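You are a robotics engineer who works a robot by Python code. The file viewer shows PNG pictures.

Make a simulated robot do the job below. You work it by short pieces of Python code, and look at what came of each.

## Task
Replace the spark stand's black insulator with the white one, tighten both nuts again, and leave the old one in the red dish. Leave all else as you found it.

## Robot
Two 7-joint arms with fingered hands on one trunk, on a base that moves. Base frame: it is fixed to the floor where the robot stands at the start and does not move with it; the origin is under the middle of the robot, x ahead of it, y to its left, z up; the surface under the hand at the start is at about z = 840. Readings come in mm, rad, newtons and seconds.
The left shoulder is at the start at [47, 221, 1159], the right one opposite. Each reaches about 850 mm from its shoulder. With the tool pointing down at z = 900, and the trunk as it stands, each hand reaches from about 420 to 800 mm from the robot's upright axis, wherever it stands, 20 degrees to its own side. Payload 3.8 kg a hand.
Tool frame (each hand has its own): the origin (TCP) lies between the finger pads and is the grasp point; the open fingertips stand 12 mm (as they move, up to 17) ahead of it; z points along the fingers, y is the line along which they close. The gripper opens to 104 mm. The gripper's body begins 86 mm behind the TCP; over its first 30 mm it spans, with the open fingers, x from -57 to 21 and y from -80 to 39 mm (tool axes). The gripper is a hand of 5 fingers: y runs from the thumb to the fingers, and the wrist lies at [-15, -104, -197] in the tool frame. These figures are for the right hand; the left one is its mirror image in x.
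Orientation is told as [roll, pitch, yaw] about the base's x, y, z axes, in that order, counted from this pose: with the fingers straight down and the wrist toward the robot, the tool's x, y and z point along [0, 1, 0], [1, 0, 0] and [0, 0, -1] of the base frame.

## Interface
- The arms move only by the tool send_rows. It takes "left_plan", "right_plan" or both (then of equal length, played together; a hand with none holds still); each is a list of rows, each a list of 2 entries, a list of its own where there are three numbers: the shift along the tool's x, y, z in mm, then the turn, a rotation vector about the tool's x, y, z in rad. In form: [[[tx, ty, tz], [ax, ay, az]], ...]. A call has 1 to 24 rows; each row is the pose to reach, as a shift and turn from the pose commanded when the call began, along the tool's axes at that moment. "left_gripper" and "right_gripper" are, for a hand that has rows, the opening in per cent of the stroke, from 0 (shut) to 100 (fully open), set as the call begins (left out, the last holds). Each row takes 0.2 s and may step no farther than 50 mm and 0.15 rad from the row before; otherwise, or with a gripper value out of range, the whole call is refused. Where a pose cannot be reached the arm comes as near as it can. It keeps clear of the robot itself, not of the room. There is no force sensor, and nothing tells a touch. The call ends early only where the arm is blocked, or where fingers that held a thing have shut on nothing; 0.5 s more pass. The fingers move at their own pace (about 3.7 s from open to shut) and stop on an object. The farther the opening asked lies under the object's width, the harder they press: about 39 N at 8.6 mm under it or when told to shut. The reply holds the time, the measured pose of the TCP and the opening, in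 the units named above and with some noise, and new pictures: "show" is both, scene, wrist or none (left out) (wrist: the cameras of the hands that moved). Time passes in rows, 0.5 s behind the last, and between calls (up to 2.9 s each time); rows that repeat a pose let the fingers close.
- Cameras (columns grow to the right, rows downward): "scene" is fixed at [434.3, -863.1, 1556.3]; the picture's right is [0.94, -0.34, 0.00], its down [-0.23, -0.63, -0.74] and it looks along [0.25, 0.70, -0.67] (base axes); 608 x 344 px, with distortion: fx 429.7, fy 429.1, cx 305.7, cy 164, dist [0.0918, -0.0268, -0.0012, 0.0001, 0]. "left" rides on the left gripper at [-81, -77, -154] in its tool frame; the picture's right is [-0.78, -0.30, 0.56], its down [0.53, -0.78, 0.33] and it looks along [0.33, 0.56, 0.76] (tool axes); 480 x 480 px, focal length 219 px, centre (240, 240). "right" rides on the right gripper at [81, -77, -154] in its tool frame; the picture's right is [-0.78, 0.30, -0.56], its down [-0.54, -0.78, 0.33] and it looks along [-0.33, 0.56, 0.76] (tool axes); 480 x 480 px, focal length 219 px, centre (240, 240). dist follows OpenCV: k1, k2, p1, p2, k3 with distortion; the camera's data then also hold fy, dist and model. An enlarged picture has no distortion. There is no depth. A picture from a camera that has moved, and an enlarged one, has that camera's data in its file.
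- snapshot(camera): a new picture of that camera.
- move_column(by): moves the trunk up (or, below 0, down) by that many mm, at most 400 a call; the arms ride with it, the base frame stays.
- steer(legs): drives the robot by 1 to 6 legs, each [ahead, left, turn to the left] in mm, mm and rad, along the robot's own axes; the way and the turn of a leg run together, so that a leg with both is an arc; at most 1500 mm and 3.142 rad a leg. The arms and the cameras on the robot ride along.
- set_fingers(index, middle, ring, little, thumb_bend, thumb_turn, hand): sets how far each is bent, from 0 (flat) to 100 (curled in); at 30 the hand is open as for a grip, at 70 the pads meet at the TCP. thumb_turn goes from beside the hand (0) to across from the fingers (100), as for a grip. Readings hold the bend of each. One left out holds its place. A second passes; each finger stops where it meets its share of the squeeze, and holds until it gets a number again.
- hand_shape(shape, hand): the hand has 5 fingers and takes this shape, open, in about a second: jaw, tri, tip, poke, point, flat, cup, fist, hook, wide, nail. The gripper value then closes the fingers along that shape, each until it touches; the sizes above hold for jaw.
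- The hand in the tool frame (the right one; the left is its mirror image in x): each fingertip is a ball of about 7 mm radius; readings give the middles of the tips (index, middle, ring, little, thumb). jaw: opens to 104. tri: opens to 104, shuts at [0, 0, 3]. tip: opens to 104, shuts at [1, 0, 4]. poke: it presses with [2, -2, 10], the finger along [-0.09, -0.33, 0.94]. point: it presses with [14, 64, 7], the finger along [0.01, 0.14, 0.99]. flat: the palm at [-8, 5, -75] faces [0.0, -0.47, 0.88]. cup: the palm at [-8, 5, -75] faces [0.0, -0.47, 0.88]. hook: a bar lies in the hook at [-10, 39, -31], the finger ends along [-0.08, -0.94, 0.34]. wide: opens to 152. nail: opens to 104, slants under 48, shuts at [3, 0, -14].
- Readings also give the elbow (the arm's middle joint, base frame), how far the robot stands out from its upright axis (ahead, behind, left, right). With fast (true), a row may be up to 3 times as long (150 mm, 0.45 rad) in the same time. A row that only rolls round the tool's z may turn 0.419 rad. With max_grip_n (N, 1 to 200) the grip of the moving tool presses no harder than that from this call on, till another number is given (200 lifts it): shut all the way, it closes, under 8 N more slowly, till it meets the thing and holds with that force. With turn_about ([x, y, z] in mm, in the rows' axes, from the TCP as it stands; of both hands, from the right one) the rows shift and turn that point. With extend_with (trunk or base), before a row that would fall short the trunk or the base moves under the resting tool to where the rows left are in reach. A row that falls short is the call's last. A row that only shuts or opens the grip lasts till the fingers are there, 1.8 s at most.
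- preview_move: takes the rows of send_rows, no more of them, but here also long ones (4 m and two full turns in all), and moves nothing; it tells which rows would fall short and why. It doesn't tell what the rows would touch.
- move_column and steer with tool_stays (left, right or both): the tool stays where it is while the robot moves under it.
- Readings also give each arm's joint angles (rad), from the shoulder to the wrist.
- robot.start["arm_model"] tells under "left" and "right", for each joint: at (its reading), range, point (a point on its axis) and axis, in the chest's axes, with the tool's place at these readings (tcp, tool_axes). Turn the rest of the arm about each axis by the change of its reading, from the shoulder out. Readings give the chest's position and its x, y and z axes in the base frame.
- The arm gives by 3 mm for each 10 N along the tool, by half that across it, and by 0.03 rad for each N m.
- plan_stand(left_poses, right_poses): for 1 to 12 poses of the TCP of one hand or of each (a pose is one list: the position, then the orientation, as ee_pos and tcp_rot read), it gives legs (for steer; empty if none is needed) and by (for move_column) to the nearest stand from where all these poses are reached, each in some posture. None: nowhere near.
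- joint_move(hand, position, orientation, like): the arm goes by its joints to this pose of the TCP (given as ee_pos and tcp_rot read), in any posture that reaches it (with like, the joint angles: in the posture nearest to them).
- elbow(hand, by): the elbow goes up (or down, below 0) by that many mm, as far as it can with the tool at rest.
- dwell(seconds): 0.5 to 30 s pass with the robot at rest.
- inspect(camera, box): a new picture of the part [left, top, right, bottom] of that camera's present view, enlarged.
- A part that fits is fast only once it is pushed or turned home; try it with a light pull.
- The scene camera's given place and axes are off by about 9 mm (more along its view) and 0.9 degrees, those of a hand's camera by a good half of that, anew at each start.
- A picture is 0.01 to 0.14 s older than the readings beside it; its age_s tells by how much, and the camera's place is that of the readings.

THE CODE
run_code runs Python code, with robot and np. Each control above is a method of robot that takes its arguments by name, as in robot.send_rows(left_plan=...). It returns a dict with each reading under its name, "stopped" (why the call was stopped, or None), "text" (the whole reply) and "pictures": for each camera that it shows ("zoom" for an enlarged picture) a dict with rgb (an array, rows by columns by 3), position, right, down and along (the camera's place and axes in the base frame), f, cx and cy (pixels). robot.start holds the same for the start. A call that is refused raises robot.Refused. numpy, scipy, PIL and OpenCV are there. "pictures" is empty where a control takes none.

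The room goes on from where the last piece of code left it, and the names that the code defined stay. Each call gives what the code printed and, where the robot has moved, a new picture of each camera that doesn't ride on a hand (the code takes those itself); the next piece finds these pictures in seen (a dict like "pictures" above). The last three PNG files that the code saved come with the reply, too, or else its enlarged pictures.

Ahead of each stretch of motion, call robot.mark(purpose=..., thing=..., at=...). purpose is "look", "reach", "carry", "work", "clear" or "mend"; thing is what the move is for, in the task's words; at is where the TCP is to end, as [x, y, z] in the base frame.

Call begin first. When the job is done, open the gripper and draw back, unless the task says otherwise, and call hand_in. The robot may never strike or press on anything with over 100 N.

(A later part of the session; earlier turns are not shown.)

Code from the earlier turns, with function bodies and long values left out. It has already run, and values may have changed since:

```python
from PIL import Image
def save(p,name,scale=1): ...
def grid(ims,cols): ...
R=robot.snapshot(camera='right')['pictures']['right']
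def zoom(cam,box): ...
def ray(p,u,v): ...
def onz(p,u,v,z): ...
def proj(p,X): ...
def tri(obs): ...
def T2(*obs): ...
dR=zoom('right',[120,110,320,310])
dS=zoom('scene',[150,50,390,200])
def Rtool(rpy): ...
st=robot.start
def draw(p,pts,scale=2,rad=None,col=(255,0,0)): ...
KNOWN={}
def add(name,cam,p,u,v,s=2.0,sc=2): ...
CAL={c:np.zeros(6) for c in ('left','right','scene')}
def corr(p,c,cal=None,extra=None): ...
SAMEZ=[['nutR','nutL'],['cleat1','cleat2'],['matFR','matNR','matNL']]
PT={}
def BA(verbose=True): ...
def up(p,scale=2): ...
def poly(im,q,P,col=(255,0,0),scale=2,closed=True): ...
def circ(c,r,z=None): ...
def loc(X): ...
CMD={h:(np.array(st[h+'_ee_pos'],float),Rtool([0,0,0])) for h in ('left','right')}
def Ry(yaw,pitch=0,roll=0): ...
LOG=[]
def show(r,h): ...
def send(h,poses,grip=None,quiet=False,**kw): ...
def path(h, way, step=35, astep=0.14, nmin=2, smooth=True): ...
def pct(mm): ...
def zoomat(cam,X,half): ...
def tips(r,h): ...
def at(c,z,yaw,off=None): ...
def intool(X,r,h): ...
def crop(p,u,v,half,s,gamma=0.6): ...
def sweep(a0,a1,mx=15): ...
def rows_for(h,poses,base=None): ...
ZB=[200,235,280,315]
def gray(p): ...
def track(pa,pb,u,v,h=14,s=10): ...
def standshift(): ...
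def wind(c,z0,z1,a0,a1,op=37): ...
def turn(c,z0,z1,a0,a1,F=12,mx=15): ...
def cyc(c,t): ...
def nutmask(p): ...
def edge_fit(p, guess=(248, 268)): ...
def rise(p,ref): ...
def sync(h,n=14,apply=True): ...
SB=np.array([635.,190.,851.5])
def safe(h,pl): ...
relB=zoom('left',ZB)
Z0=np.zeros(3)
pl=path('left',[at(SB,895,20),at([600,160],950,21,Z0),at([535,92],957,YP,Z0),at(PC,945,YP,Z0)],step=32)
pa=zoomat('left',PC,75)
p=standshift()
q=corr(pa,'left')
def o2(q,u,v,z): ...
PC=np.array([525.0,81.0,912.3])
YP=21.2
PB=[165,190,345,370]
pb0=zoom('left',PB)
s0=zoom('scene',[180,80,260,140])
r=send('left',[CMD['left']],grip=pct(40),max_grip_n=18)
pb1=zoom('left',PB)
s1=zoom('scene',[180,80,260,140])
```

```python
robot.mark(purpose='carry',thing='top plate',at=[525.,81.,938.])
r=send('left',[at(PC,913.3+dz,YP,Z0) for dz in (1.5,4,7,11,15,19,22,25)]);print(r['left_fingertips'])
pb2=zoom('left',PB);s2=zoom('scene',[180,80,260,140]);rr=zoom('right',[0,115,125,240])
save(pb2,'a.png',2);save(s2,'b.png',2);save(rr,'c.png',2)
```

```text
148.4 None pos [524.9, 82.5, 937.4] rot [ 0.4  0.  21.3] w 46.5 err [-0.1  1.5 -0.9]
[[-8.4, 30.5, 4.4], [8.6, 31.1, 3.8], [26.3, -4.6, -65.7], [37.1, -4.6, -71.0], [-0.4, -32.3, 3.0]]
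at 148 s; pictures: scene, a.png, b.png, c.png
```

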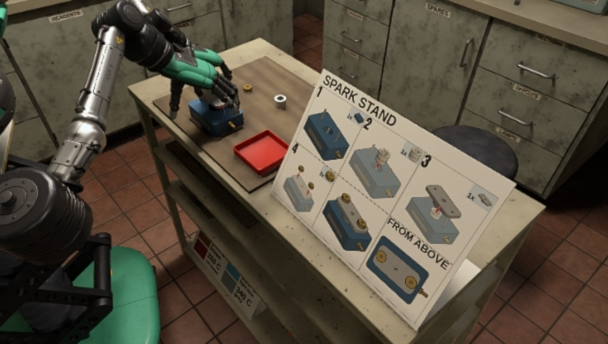

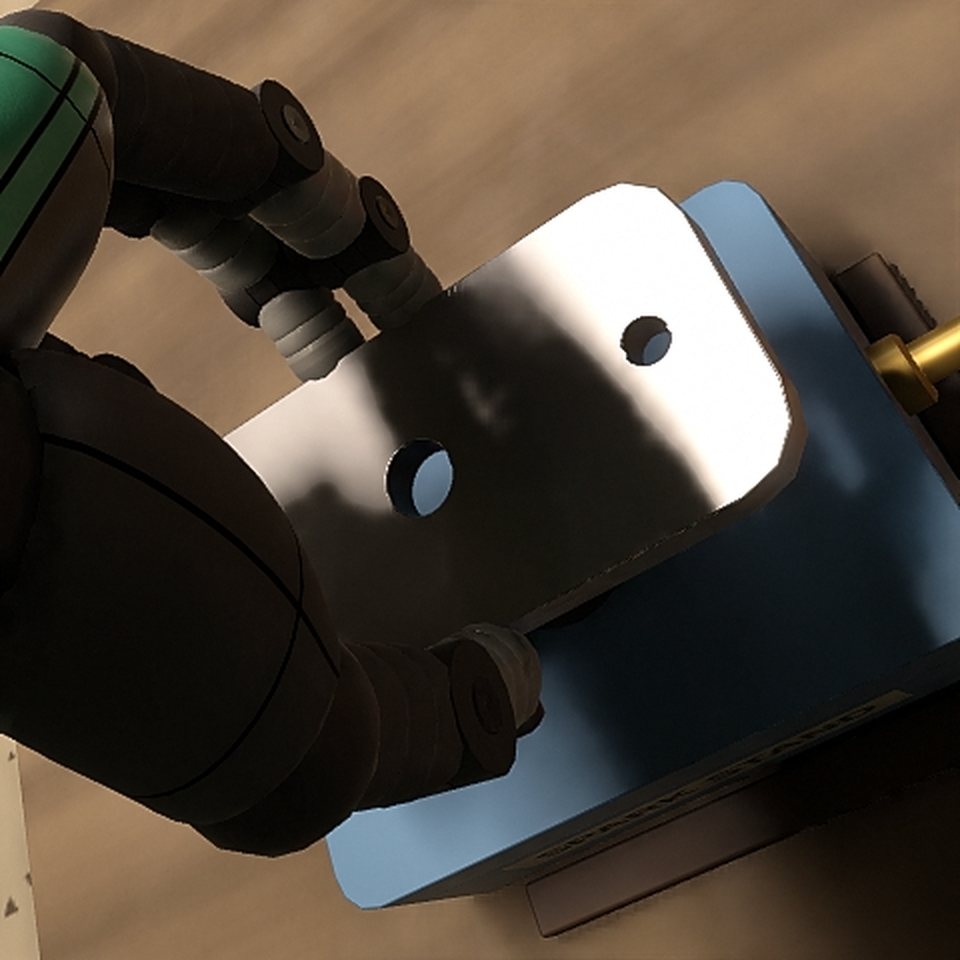

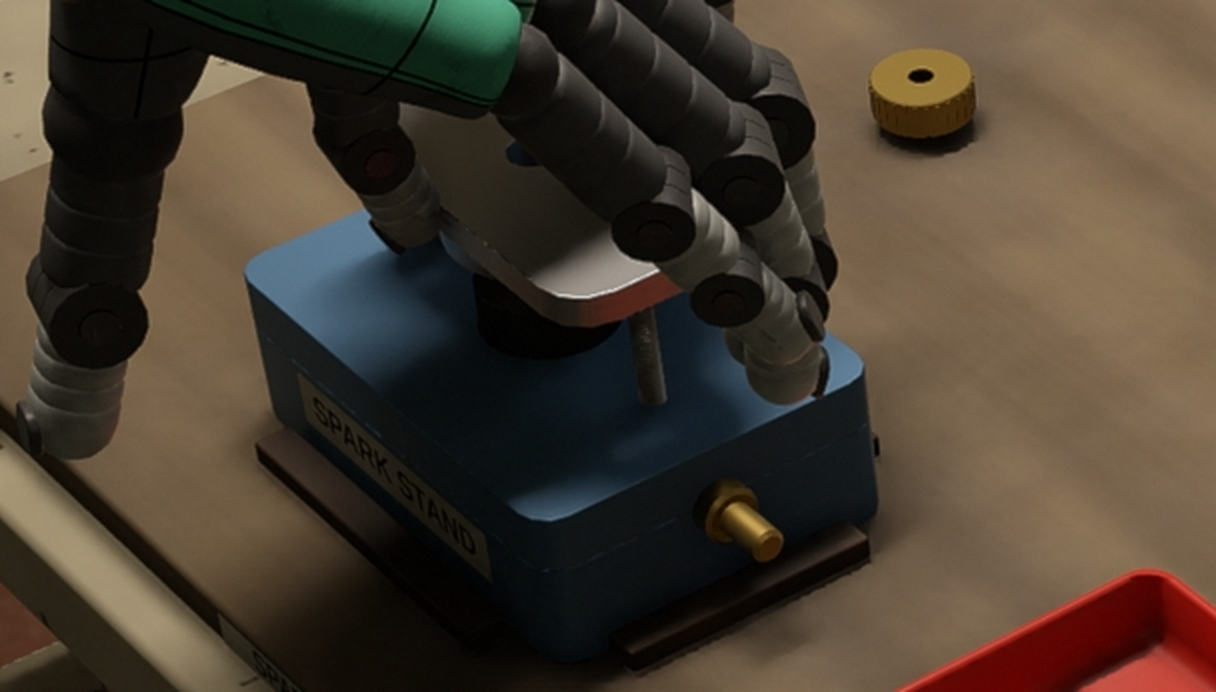

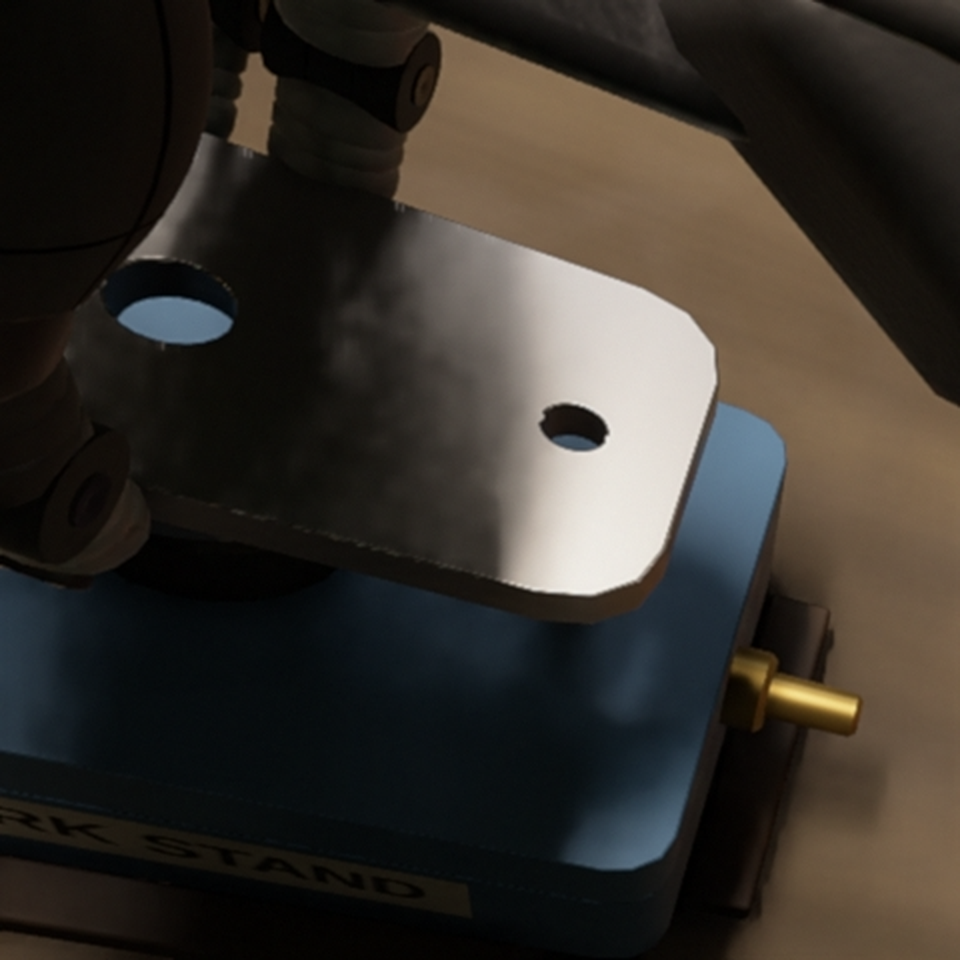

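```python
jointsP=r['left_joint angles'];readP=r
PARK=[520,300]
robot.mark(purpose='carry',thing='top plate',at=[520.,300.,975.])
pl=path('left',[at(PC,960,YP,Z0),at([524,100],973,YP-4,Z0),at(PARK,975,-30,Z0)],step=26)
r=send('left',safe('left',pl))
pb3=zoom('left',PB)
bl=zoomat('left',[524,81,905],55);br=zoom('right',[0,125,125,250]);bs=zoom('scene',[180,80,260,140])
def gam(p,g=0.6,s=2): return (255*(up(p,s)/255.)**g).astype('uint8')
Image.fromarray(grid([gam(bl),gam(br)],2)).save('a.png');Image.fromarray(gam(bs)).save('b.png');save(pb3,'c.png',2)
```

```text
151.0 None pos [521.0, 301.6, 975.9] rot [ -0.2  -0.2 -29.9] w 46.5 err [1.  1.6 0.9]
at 151 s; pictures: scene, a.png, b.png, c.png
```

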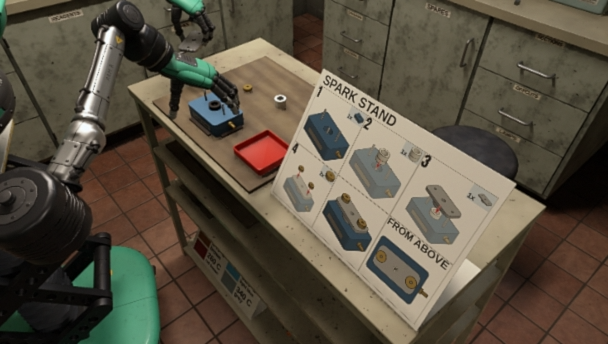

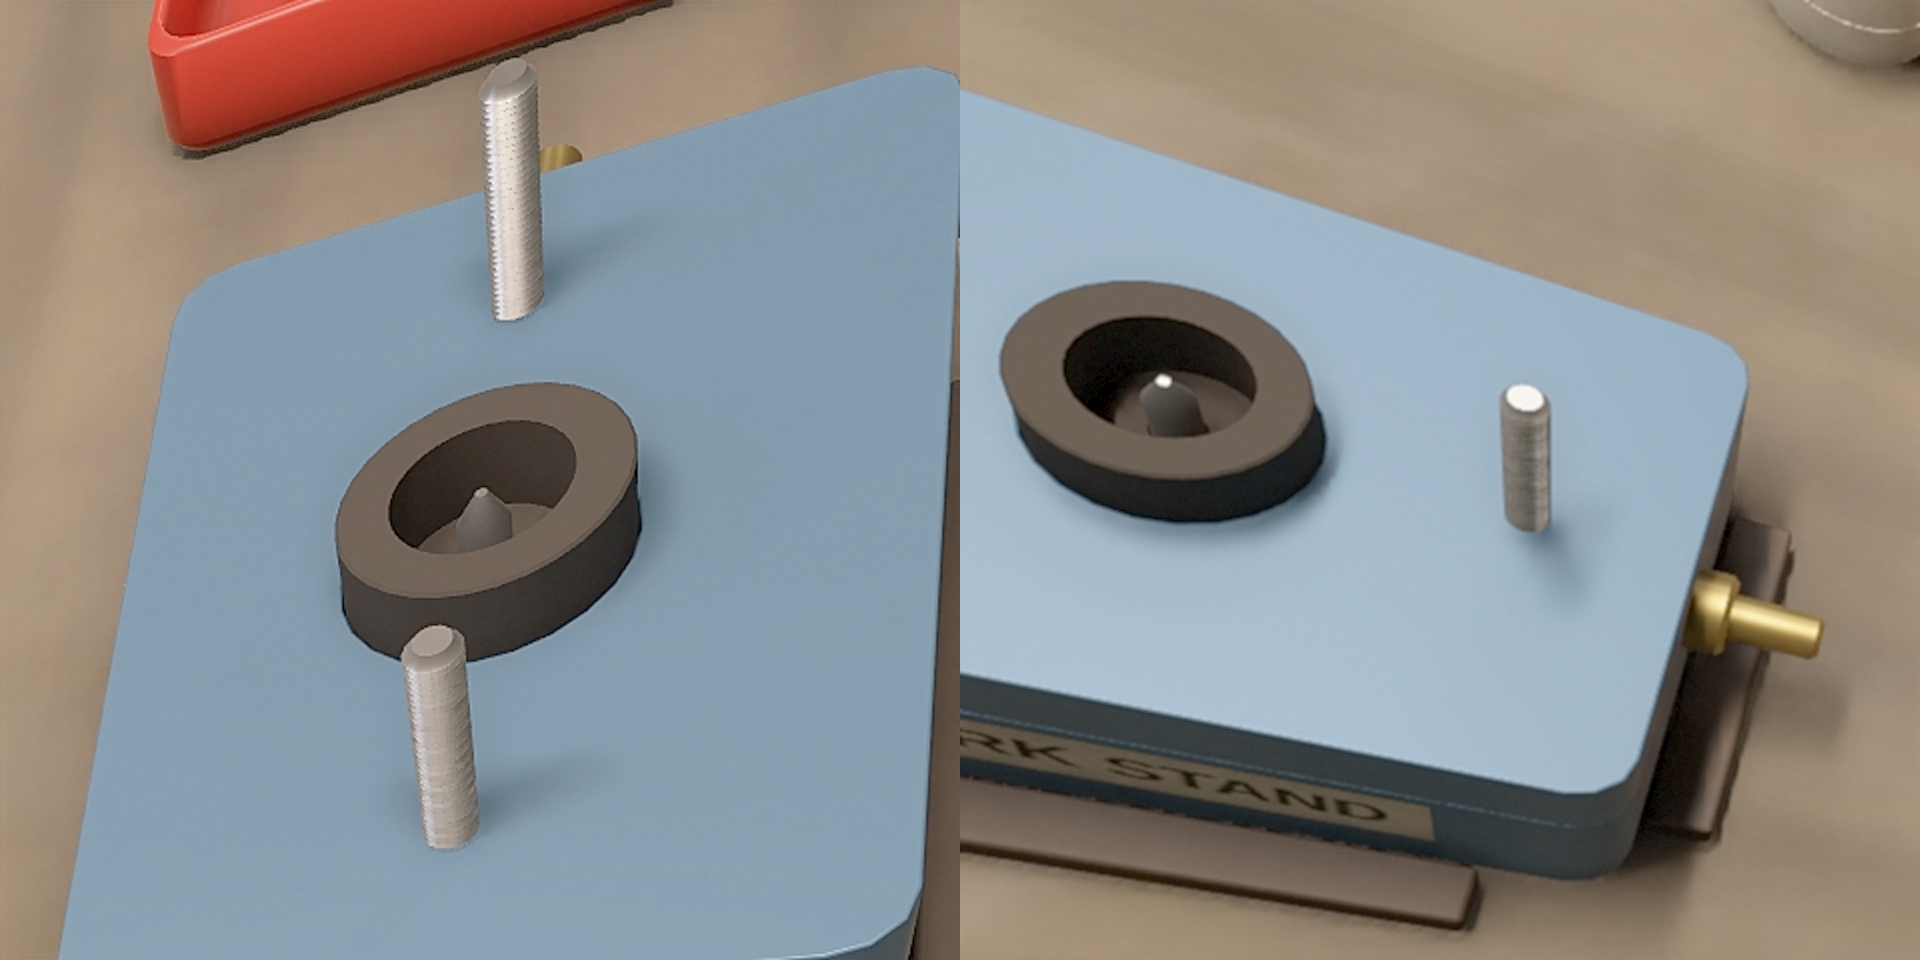

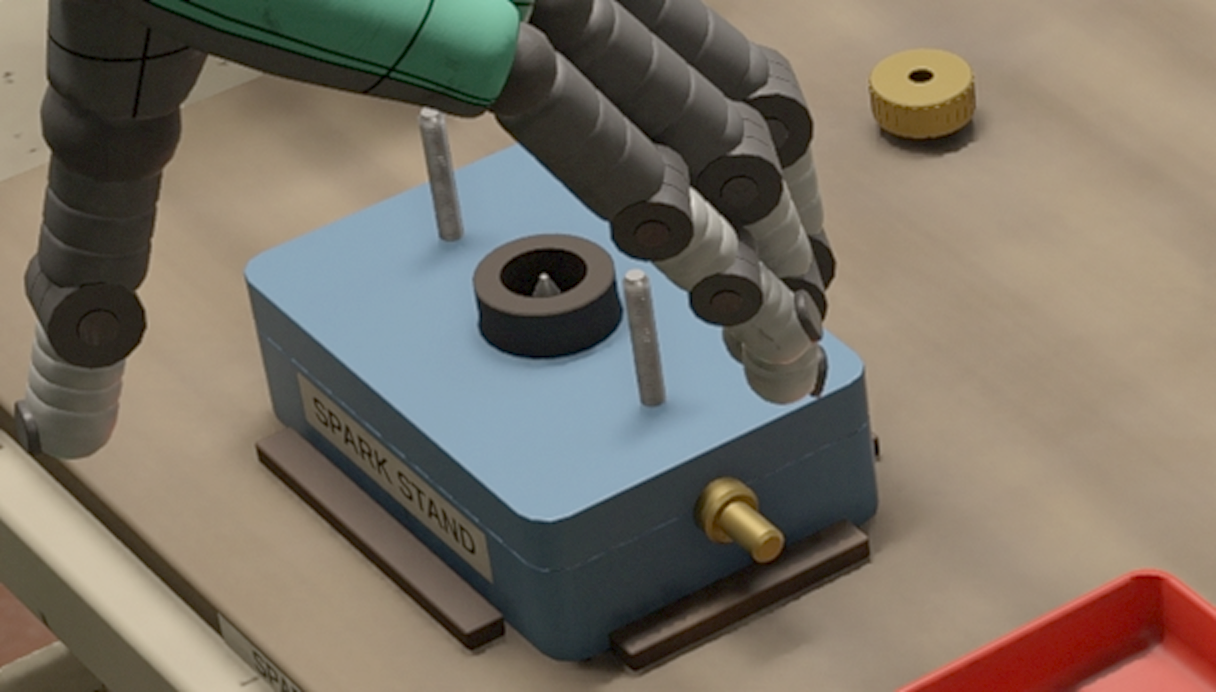

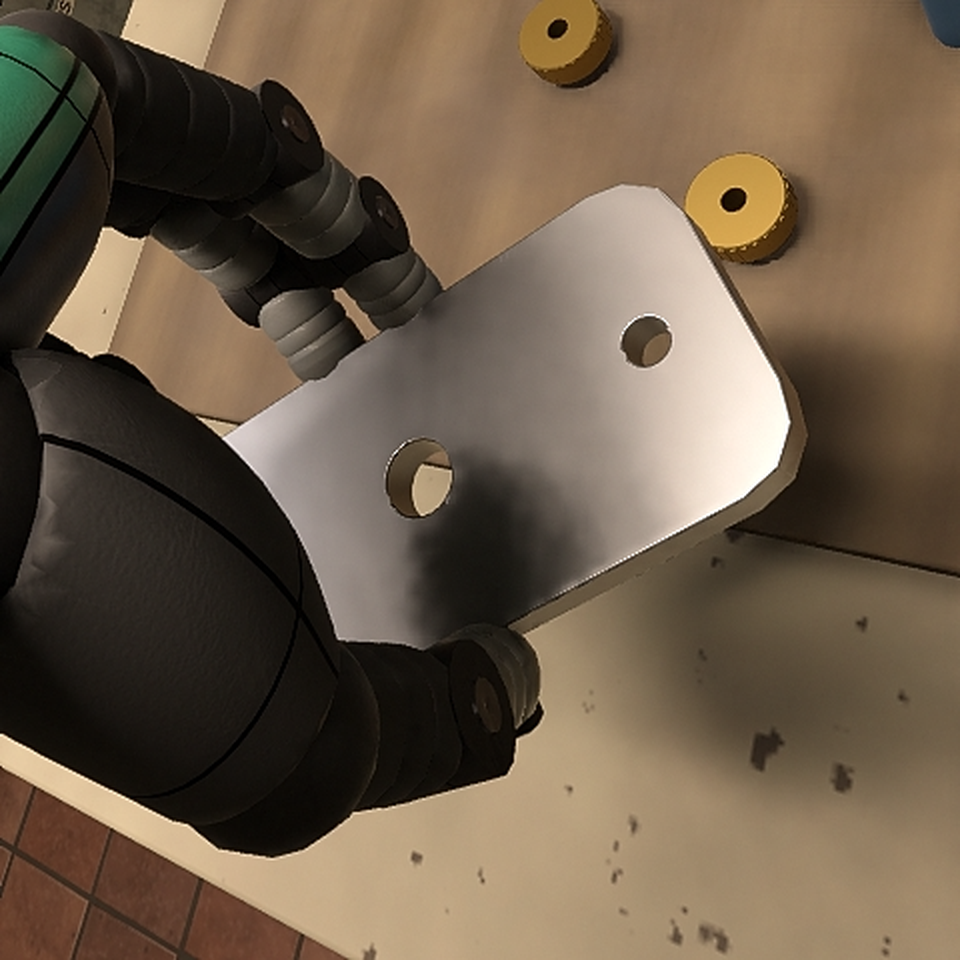

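```python
for n,l in {'studR':[('left',bl,510,74),('right',br,565,397),('scene',bs,636,275)],
 'studL':[('left',bl,435,641),('scene',bs,431,113)],
 'pin':[('left',bl,481,493),('right',br,203,380),('scene',bs,543,275)],
 'black':[('left',bl,483,487),('right',br,199,376),('scene',bs,544,272)],
 'nB':[('left',pb3,557,28),('scene',bs,921,75)]}.items():
    for c,p,u,v in l: add(n,c,p,u,v)
add('sp6','left',pb3,713,937,3) if False else None
SAMEZ[0]+=['studR','studL']
BA(False)
for n in ('studR','studL','pin','black','nB','white'): print(n,PT[n].round(1))
print({c:CAL[c].round(4) for c in CAL})
qs=corr(dS,'scene');qr=corr(dR,'right')
for a,b in [((440,447),(135,655)),((593,370),(195,373)),((555,553),(453,714))]: print('dish',T2((qs,*a),(qr,*b)))
print('dish4',o2(qr,464,460,872))
print('sheet top',T2((qs,851,86),(corr(R,'right'),675,220)),'bottom',T2((qs,608,660),(qr,527,773)))
sync('right')
```

```text
studR [539.9  41.9 925.8]
studL [508.8 119.9 925.8]
pin [524.3  81.2 903.2]
black [524.1  81.3 904.2]
nB [635.9 190.3 866.2]
white [703.3  87.2 877.3]
{'left': array([-3.2513,  2.7697,  4.7969,  0.0057,  0.0083, -0.0083]), 'right': array([-1.91260e+00,  4.34900e+00,  1.06667e+01,  6.70000e-03,
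        3.70000e-03,  2.40000e-03]), 'scene': array([-0.6454,  3.3515, -5.4955, -0.0133,  0.0057, -0.006 ])}
dish (array([537.8, -65.5, 868.9]), array([1.7, 1.7]))
dish (array([633.3, -31.3, 872.1]), array([0.8, 0.8]))
dish (array([ 574.8, -165.8,  872.3]), array([0.2, 0.2]))
dish4 [ 673.56619981 -127.94840636  872.        ]
sheet top (array([ 725.8, -159.8, 1103.2]), array([0.2, 0.2])) bottom (array([ 586.5, -215. ,  840.7]), array([0.1, 0.1]))
cmd change [-0.25 -0.11  0.17] [ 0.01  0.03 -0.07] rms 0.28
at 151 s; pictures: scene
```

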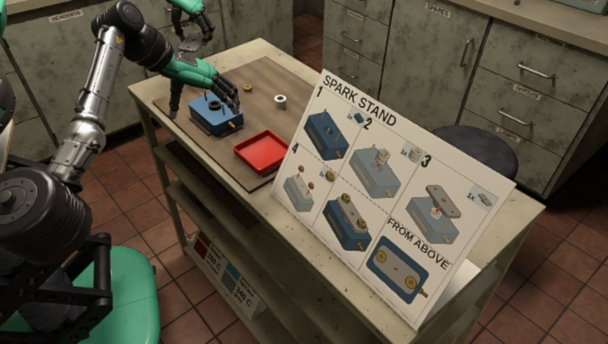

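```python
BK=PT['black'].copy();YI=21.5
robot.mark(purpose='reach',thing='black insulator',at=[524.2,81.2,903.7])
r=robot.hand_shape(shape='tri',hand='right')
pl=path('right',[at([518,55],975,YI-3,Z0),at(BK,955,YI,Z0),at(BK,940,YI,Z0)],step=30)
r=send('right',safe('right',pl),grip=pct(48));print(r['right_fingertips'])
tpR=tips(r,'right')
r1=zoom('right',[140,215,290,365]);Image.fromarray(draw(corr(r1,'right'),tpR[:2]+tpR[4:]+[PT[n] for n in ('studR','studL','pin')],rad=None)).save('a.png')
for n in ('studR','studL','pin','black'): print(n,(proj(corr(r1,'right'),PT[n])*2).round(1))
r1f=robot.snapshot(camera='right')['pictures']['right'];save(r1f,'b.png',2)
bs2=zoom('scene',[180,70,260,130]);Image.fromarray(draw(corr(bs2,'scene'),tpR,rad=6.5)).save('c.png')
```

```text
155.1 None pos [522.3, 81.9, 939.4] rot [ 0.1 -0.1 21.4] w 48.6 err [-1.8  0.6 -0.6]
[[7.8, 31.5, 4.2], [-9.1, 31.1, 2.5], [-25.1, -6.9, -55.6], [-36.6, -7.8, -62.6], [0.8, -31.7, 3.2]]
studR [821.  570.7]
studL [328.3 281.5]
pin [509.6 464.6]
black [511.9 464. ]
at 155 s; pictures: scene, a.png, b.png, c.png
```

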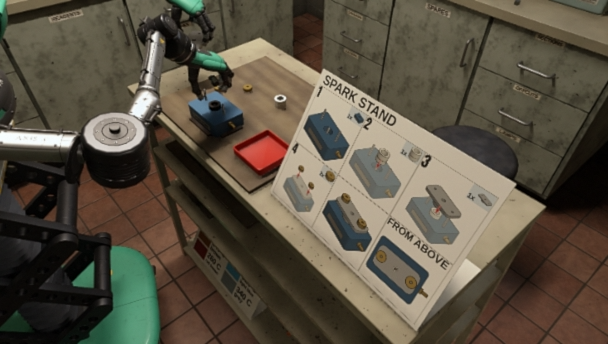

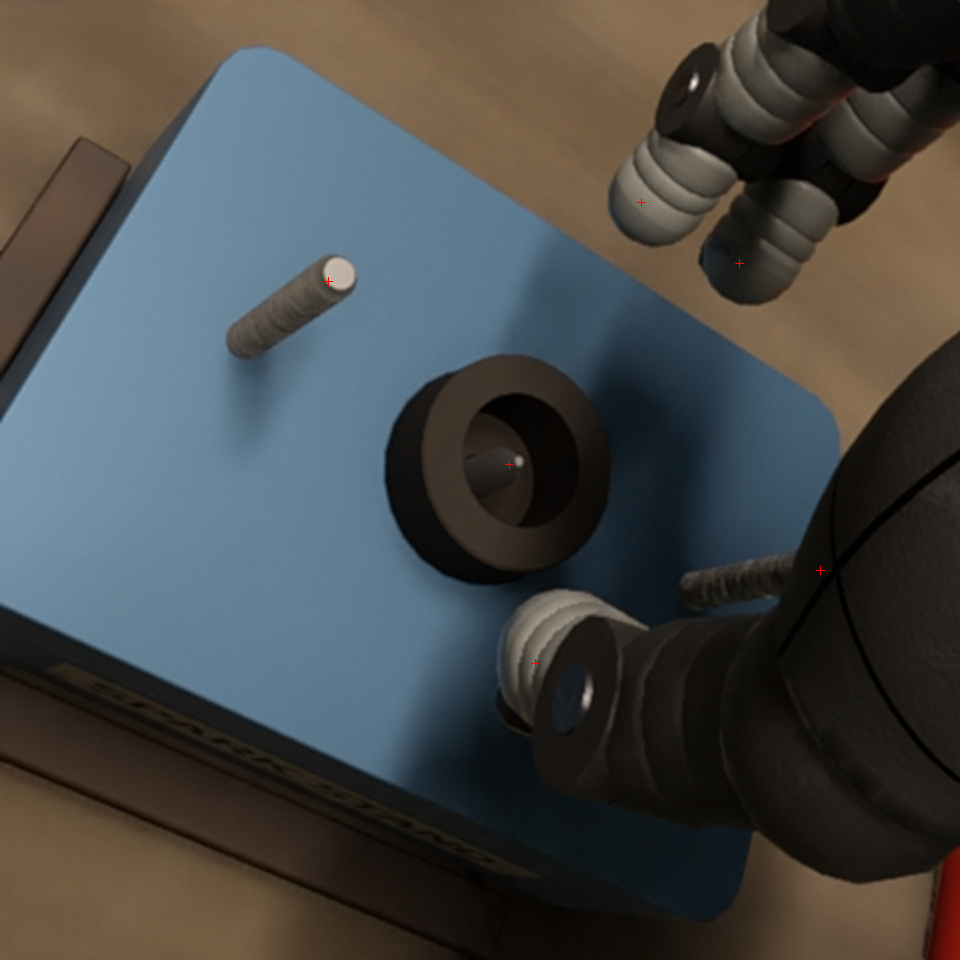

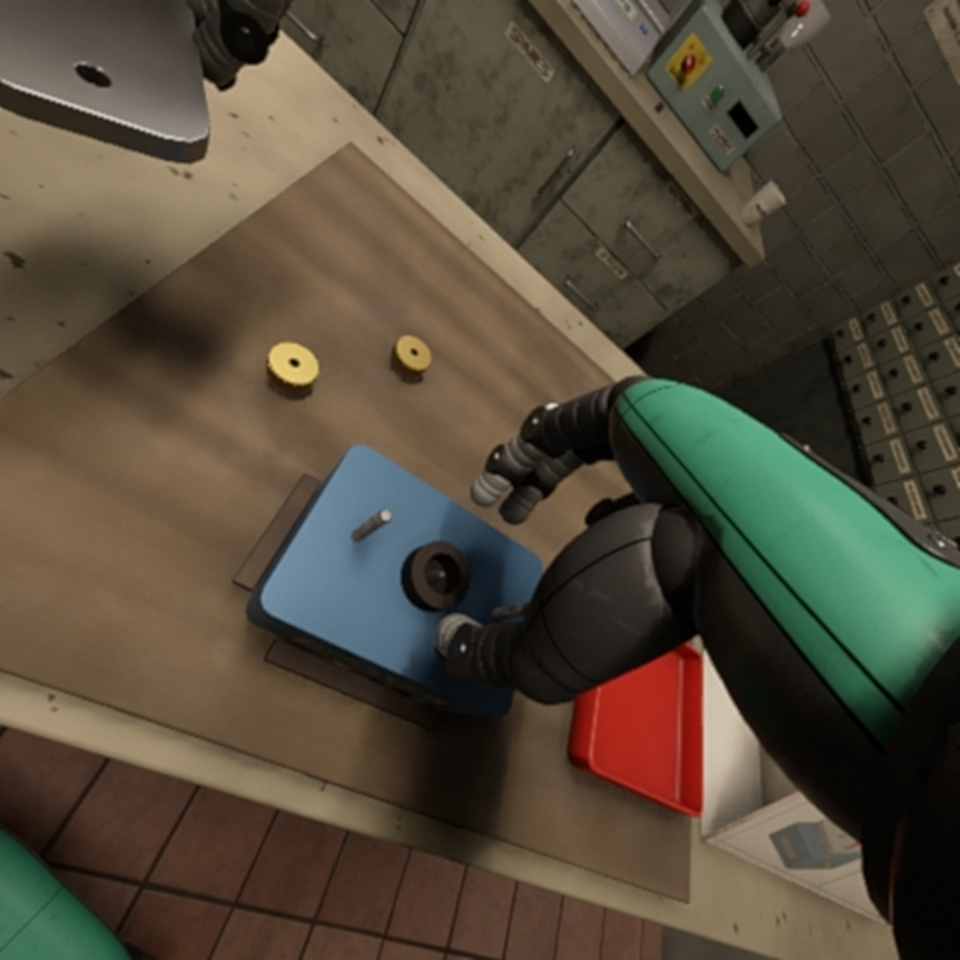

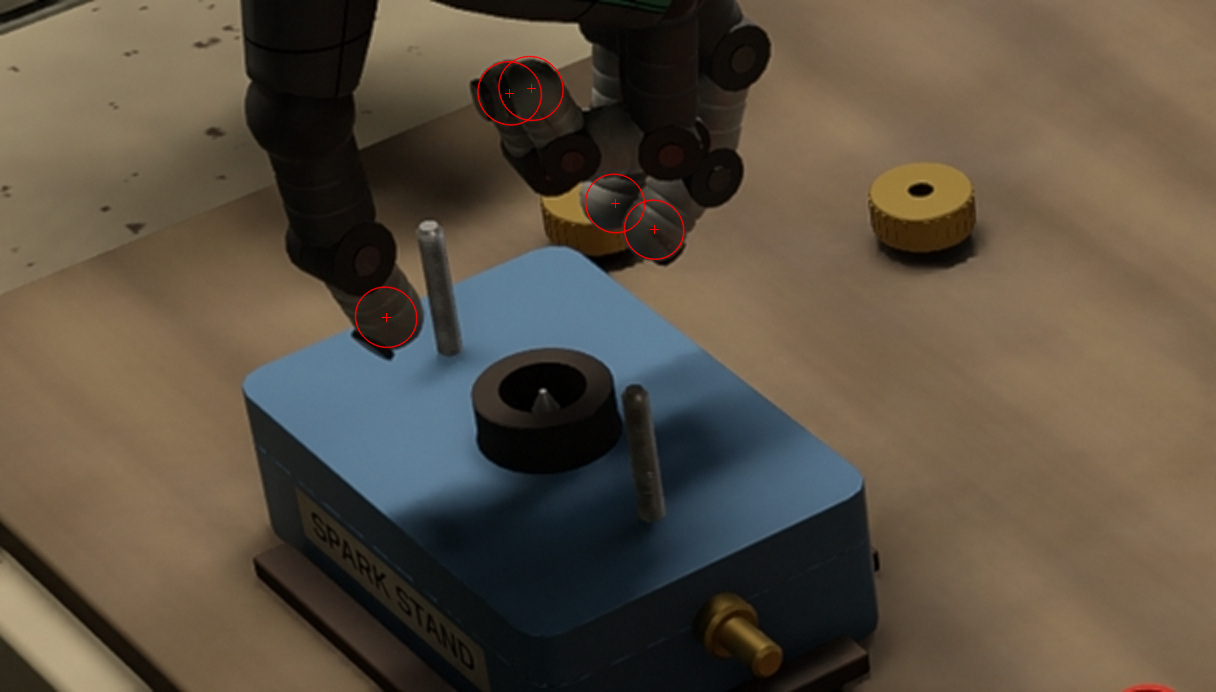

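```python
add('studL','right',r1,339,274);add('pin','right',r1,519,461);add('black','right',r1,521,460.5);add('cleat3','right',r1,81,137,3);add('nB','right',r1f,414,352,1.5)
add('nA','right',r1f,294,362.5,1.5);add('nA','left',pb3,733,199)
for n,X,uv in [('Ri2',tpR[0],(654,200)),('Rm2',tpR[1],(746,261)),('Rt2',tpR[4],(551,657))]:
    KNOWN[n]=(X,0.9);add(n,'right',r1,*uv,3)
BA(False)
for n in ('studR','studL','pin','black','nA','nB','white'): print(n,PT[n].round(1))
print({c:CAL[c].round(4).tolist() for c in CAL})
print('black in tool',intool(o2(corr(r1,'right'),521,460.5,904.2),r,'right').round(1))
```

```text
studR [539.6  42.2 926.2]
studL [508.7 120.2 926.3]
pin [524.1  81.5 903.6]
black [523.9  81.5 904.6]
nA [557.7 215.3 867.1]
nB [635.6 190.3 866.7]
white [702.8  87.1 877.9]
{'left': [-3.4332, 2.7906, 4.8523, 0.0065, 0.0086, -0.0075], 'right': [-3.1536, 4.7227, 10.5589, 0.007, 0.0049, 0.0046], 'scene': [-2.2672, 3.1753, -4.0328, -0.013, 0.0065, -0.0052]}
black in tool [-1.4  1.8 35.2]
at 155 s; pictures: none, as the robot has not moved
```

```python
GB=BK+np.array([1.2,-0.4,0])
r=send('right',path('right',[at(GB,904.3,YI,Z0)],step=13))
ZR=[195,230,285,320]
k0=zoom('right',ZR);s0=zoom('scene',[185,82,250,120])
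Image.fromarray(gam(k0)).save('a.png');Image.fromarray(gam(s0)).save('b.png')
print((proj(corr(k0,'right'),np.array(r['right_ee_pos']))*2).round())
```

```text
156.4 None pos [525.2, 79.7, 904.9] rot [ 0.1 -0.1 21.4] w 48.6 err [-0.1 -1.2  0.6]
[519. 541.]
at 156 s; pictures: scene, a.png, b.png
```

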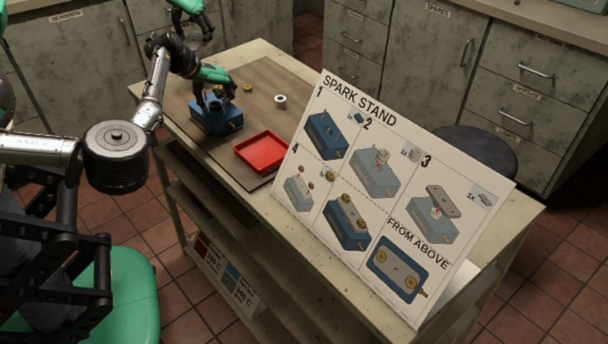

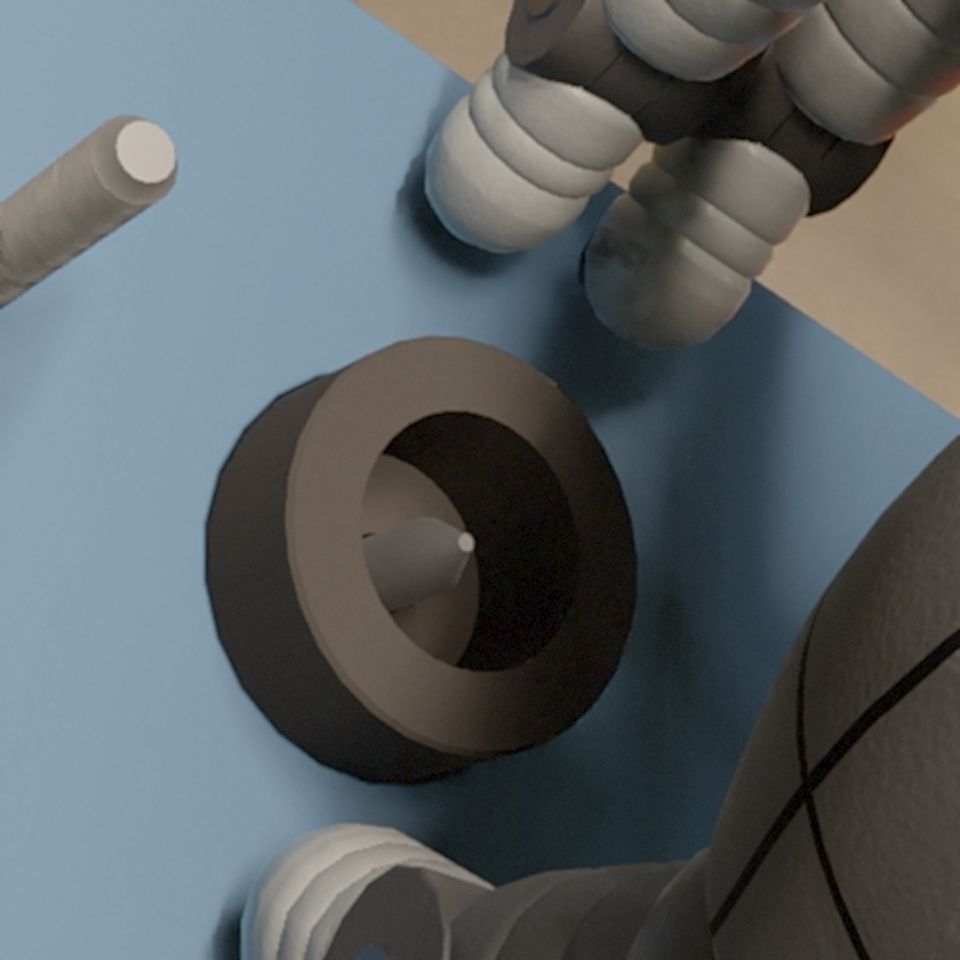

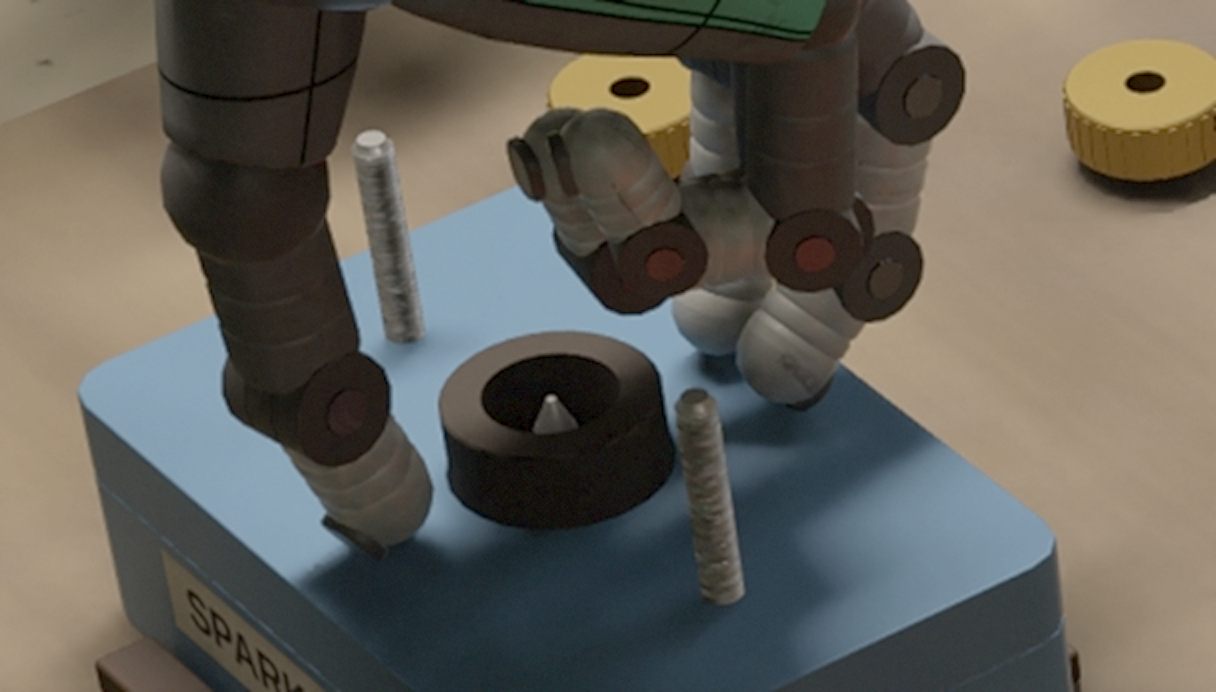

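```python
tp3=tips(r,'right');print(r['right_fingertips'])
Image.fromarray(draw(corr(s0,'scene'),tp3,rad=6.5)).save('a.png')
im=draw(corr(k0,'right'),tp3,rad=6.5);q=corr(k0,'right');poly(im,q,circ(PT['black'],16),(0,255,0));poly(im,q,circ(PT['black'],9.8),(0,255,0));poly(im,q,circ(PT['studL'],2.1),(0,255,0));Image.fromarray(im).save('b.png')
bl2=zoomat('left',[524,81,905],55);Image.fromarray(draw(corr(bl2,'left'),tp3+[PT['pin'],PT['studL']],rad=6.5)).save('c.png')
```

```text
[[7.8, 31.5, 4.2], [-9.1, 31.1, 2.5], [-25.1, -6.9, -55.6], [-36.6, -7.8, -62.6], [0.8, -31.7, 3.2]]
at 156 s; pictures: a.png, b.png, c.png
```

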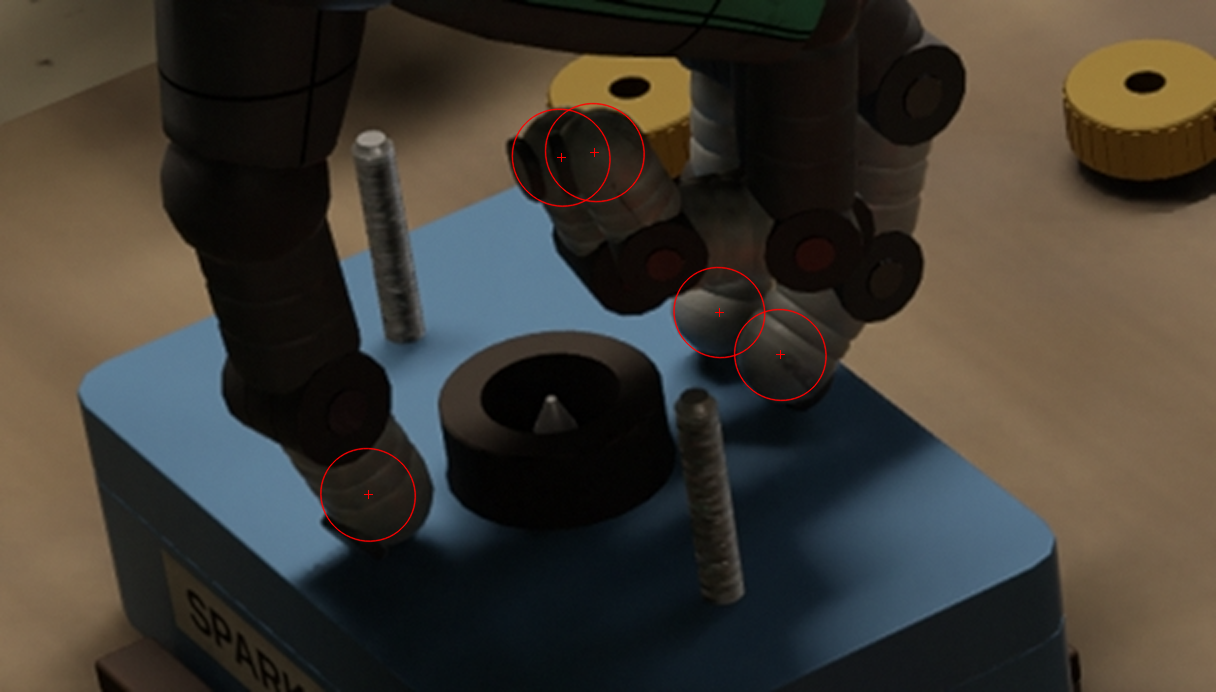

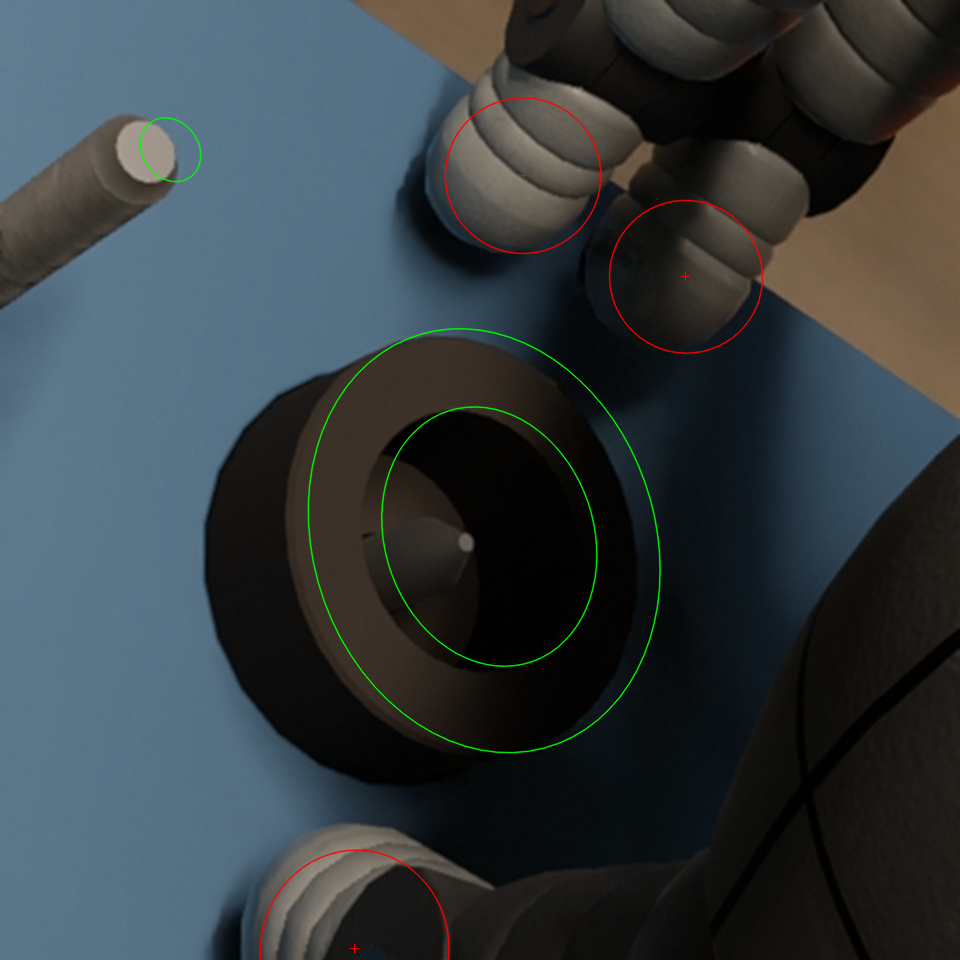

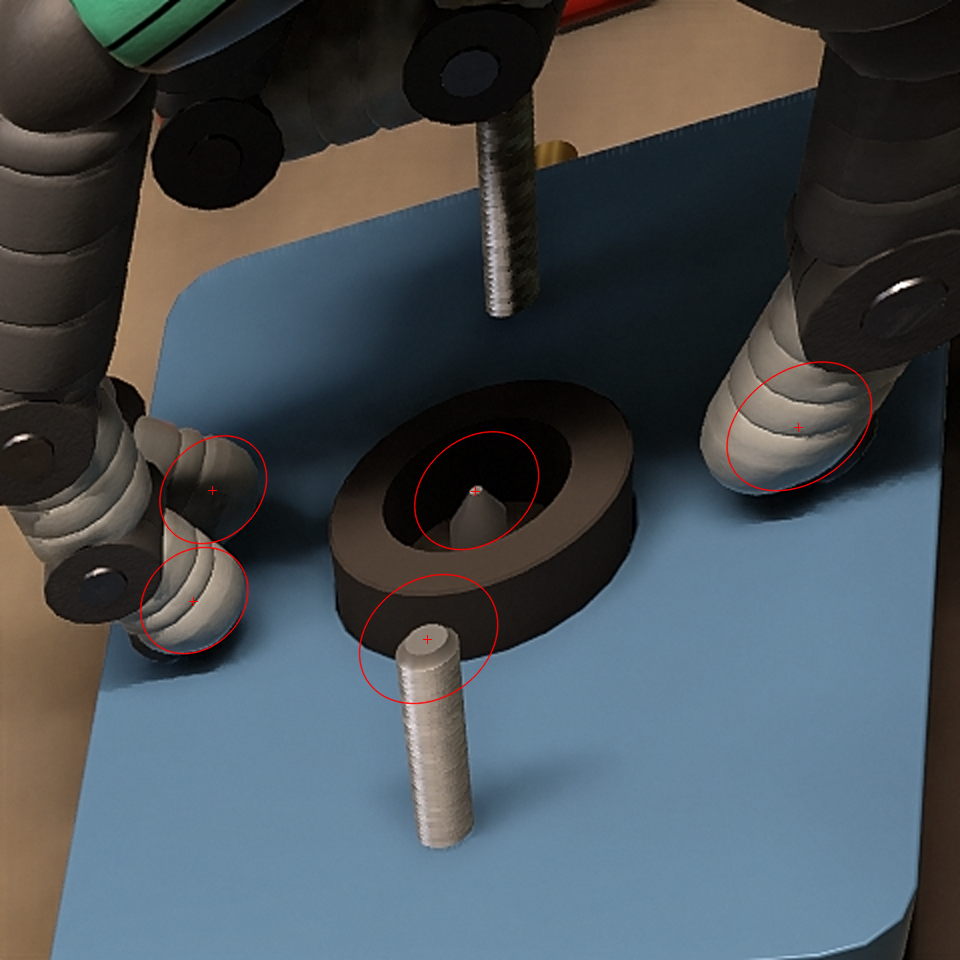

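```python
print('cam in tool',intool(k0['position'],r,'right').round(1),intool(r1['position'],LOG[-2][2],'right').round(1),intool(R['position'],st,'right').round(1))
GB=np.array([524.0,81.8,0]);g=at(GB,904.0,YI,Z0)
r=send('right',[g]*4,grip=pct(18),max_grip_n=12);print(r['right_fingertips'])
k1=zoom('right',ZR);s1=zoom('scene',[185,82,250,120]);bl3=zoomat('left',[524,81,905],55)
Image.fromarray(grid([gam(k1),gam(bl3)],2)).save('a.png');Image.fromarray(gam(s1)).save('b.png')
```

```text
cam in tool [  82.6  -76.1 -154.3] [  81.   -76.5 -156.5] [  81.9  -77.1 -155.5]
157.7 None pos [524.7, 80.4, 904.1] rot [ 0.1  0.1 21.4] w 28.3 err [ 0.7 -1.4  0.1]
[[8.4, 19.0, 3.1], [-8.9, 18.7, 3.0], [-25.4, -7.3, -60.1], [-36.3, -7.6, -66.3], [0.0, -21.1, 3.2]]
at 158 s; pictures: scene, a.png, b.png
```

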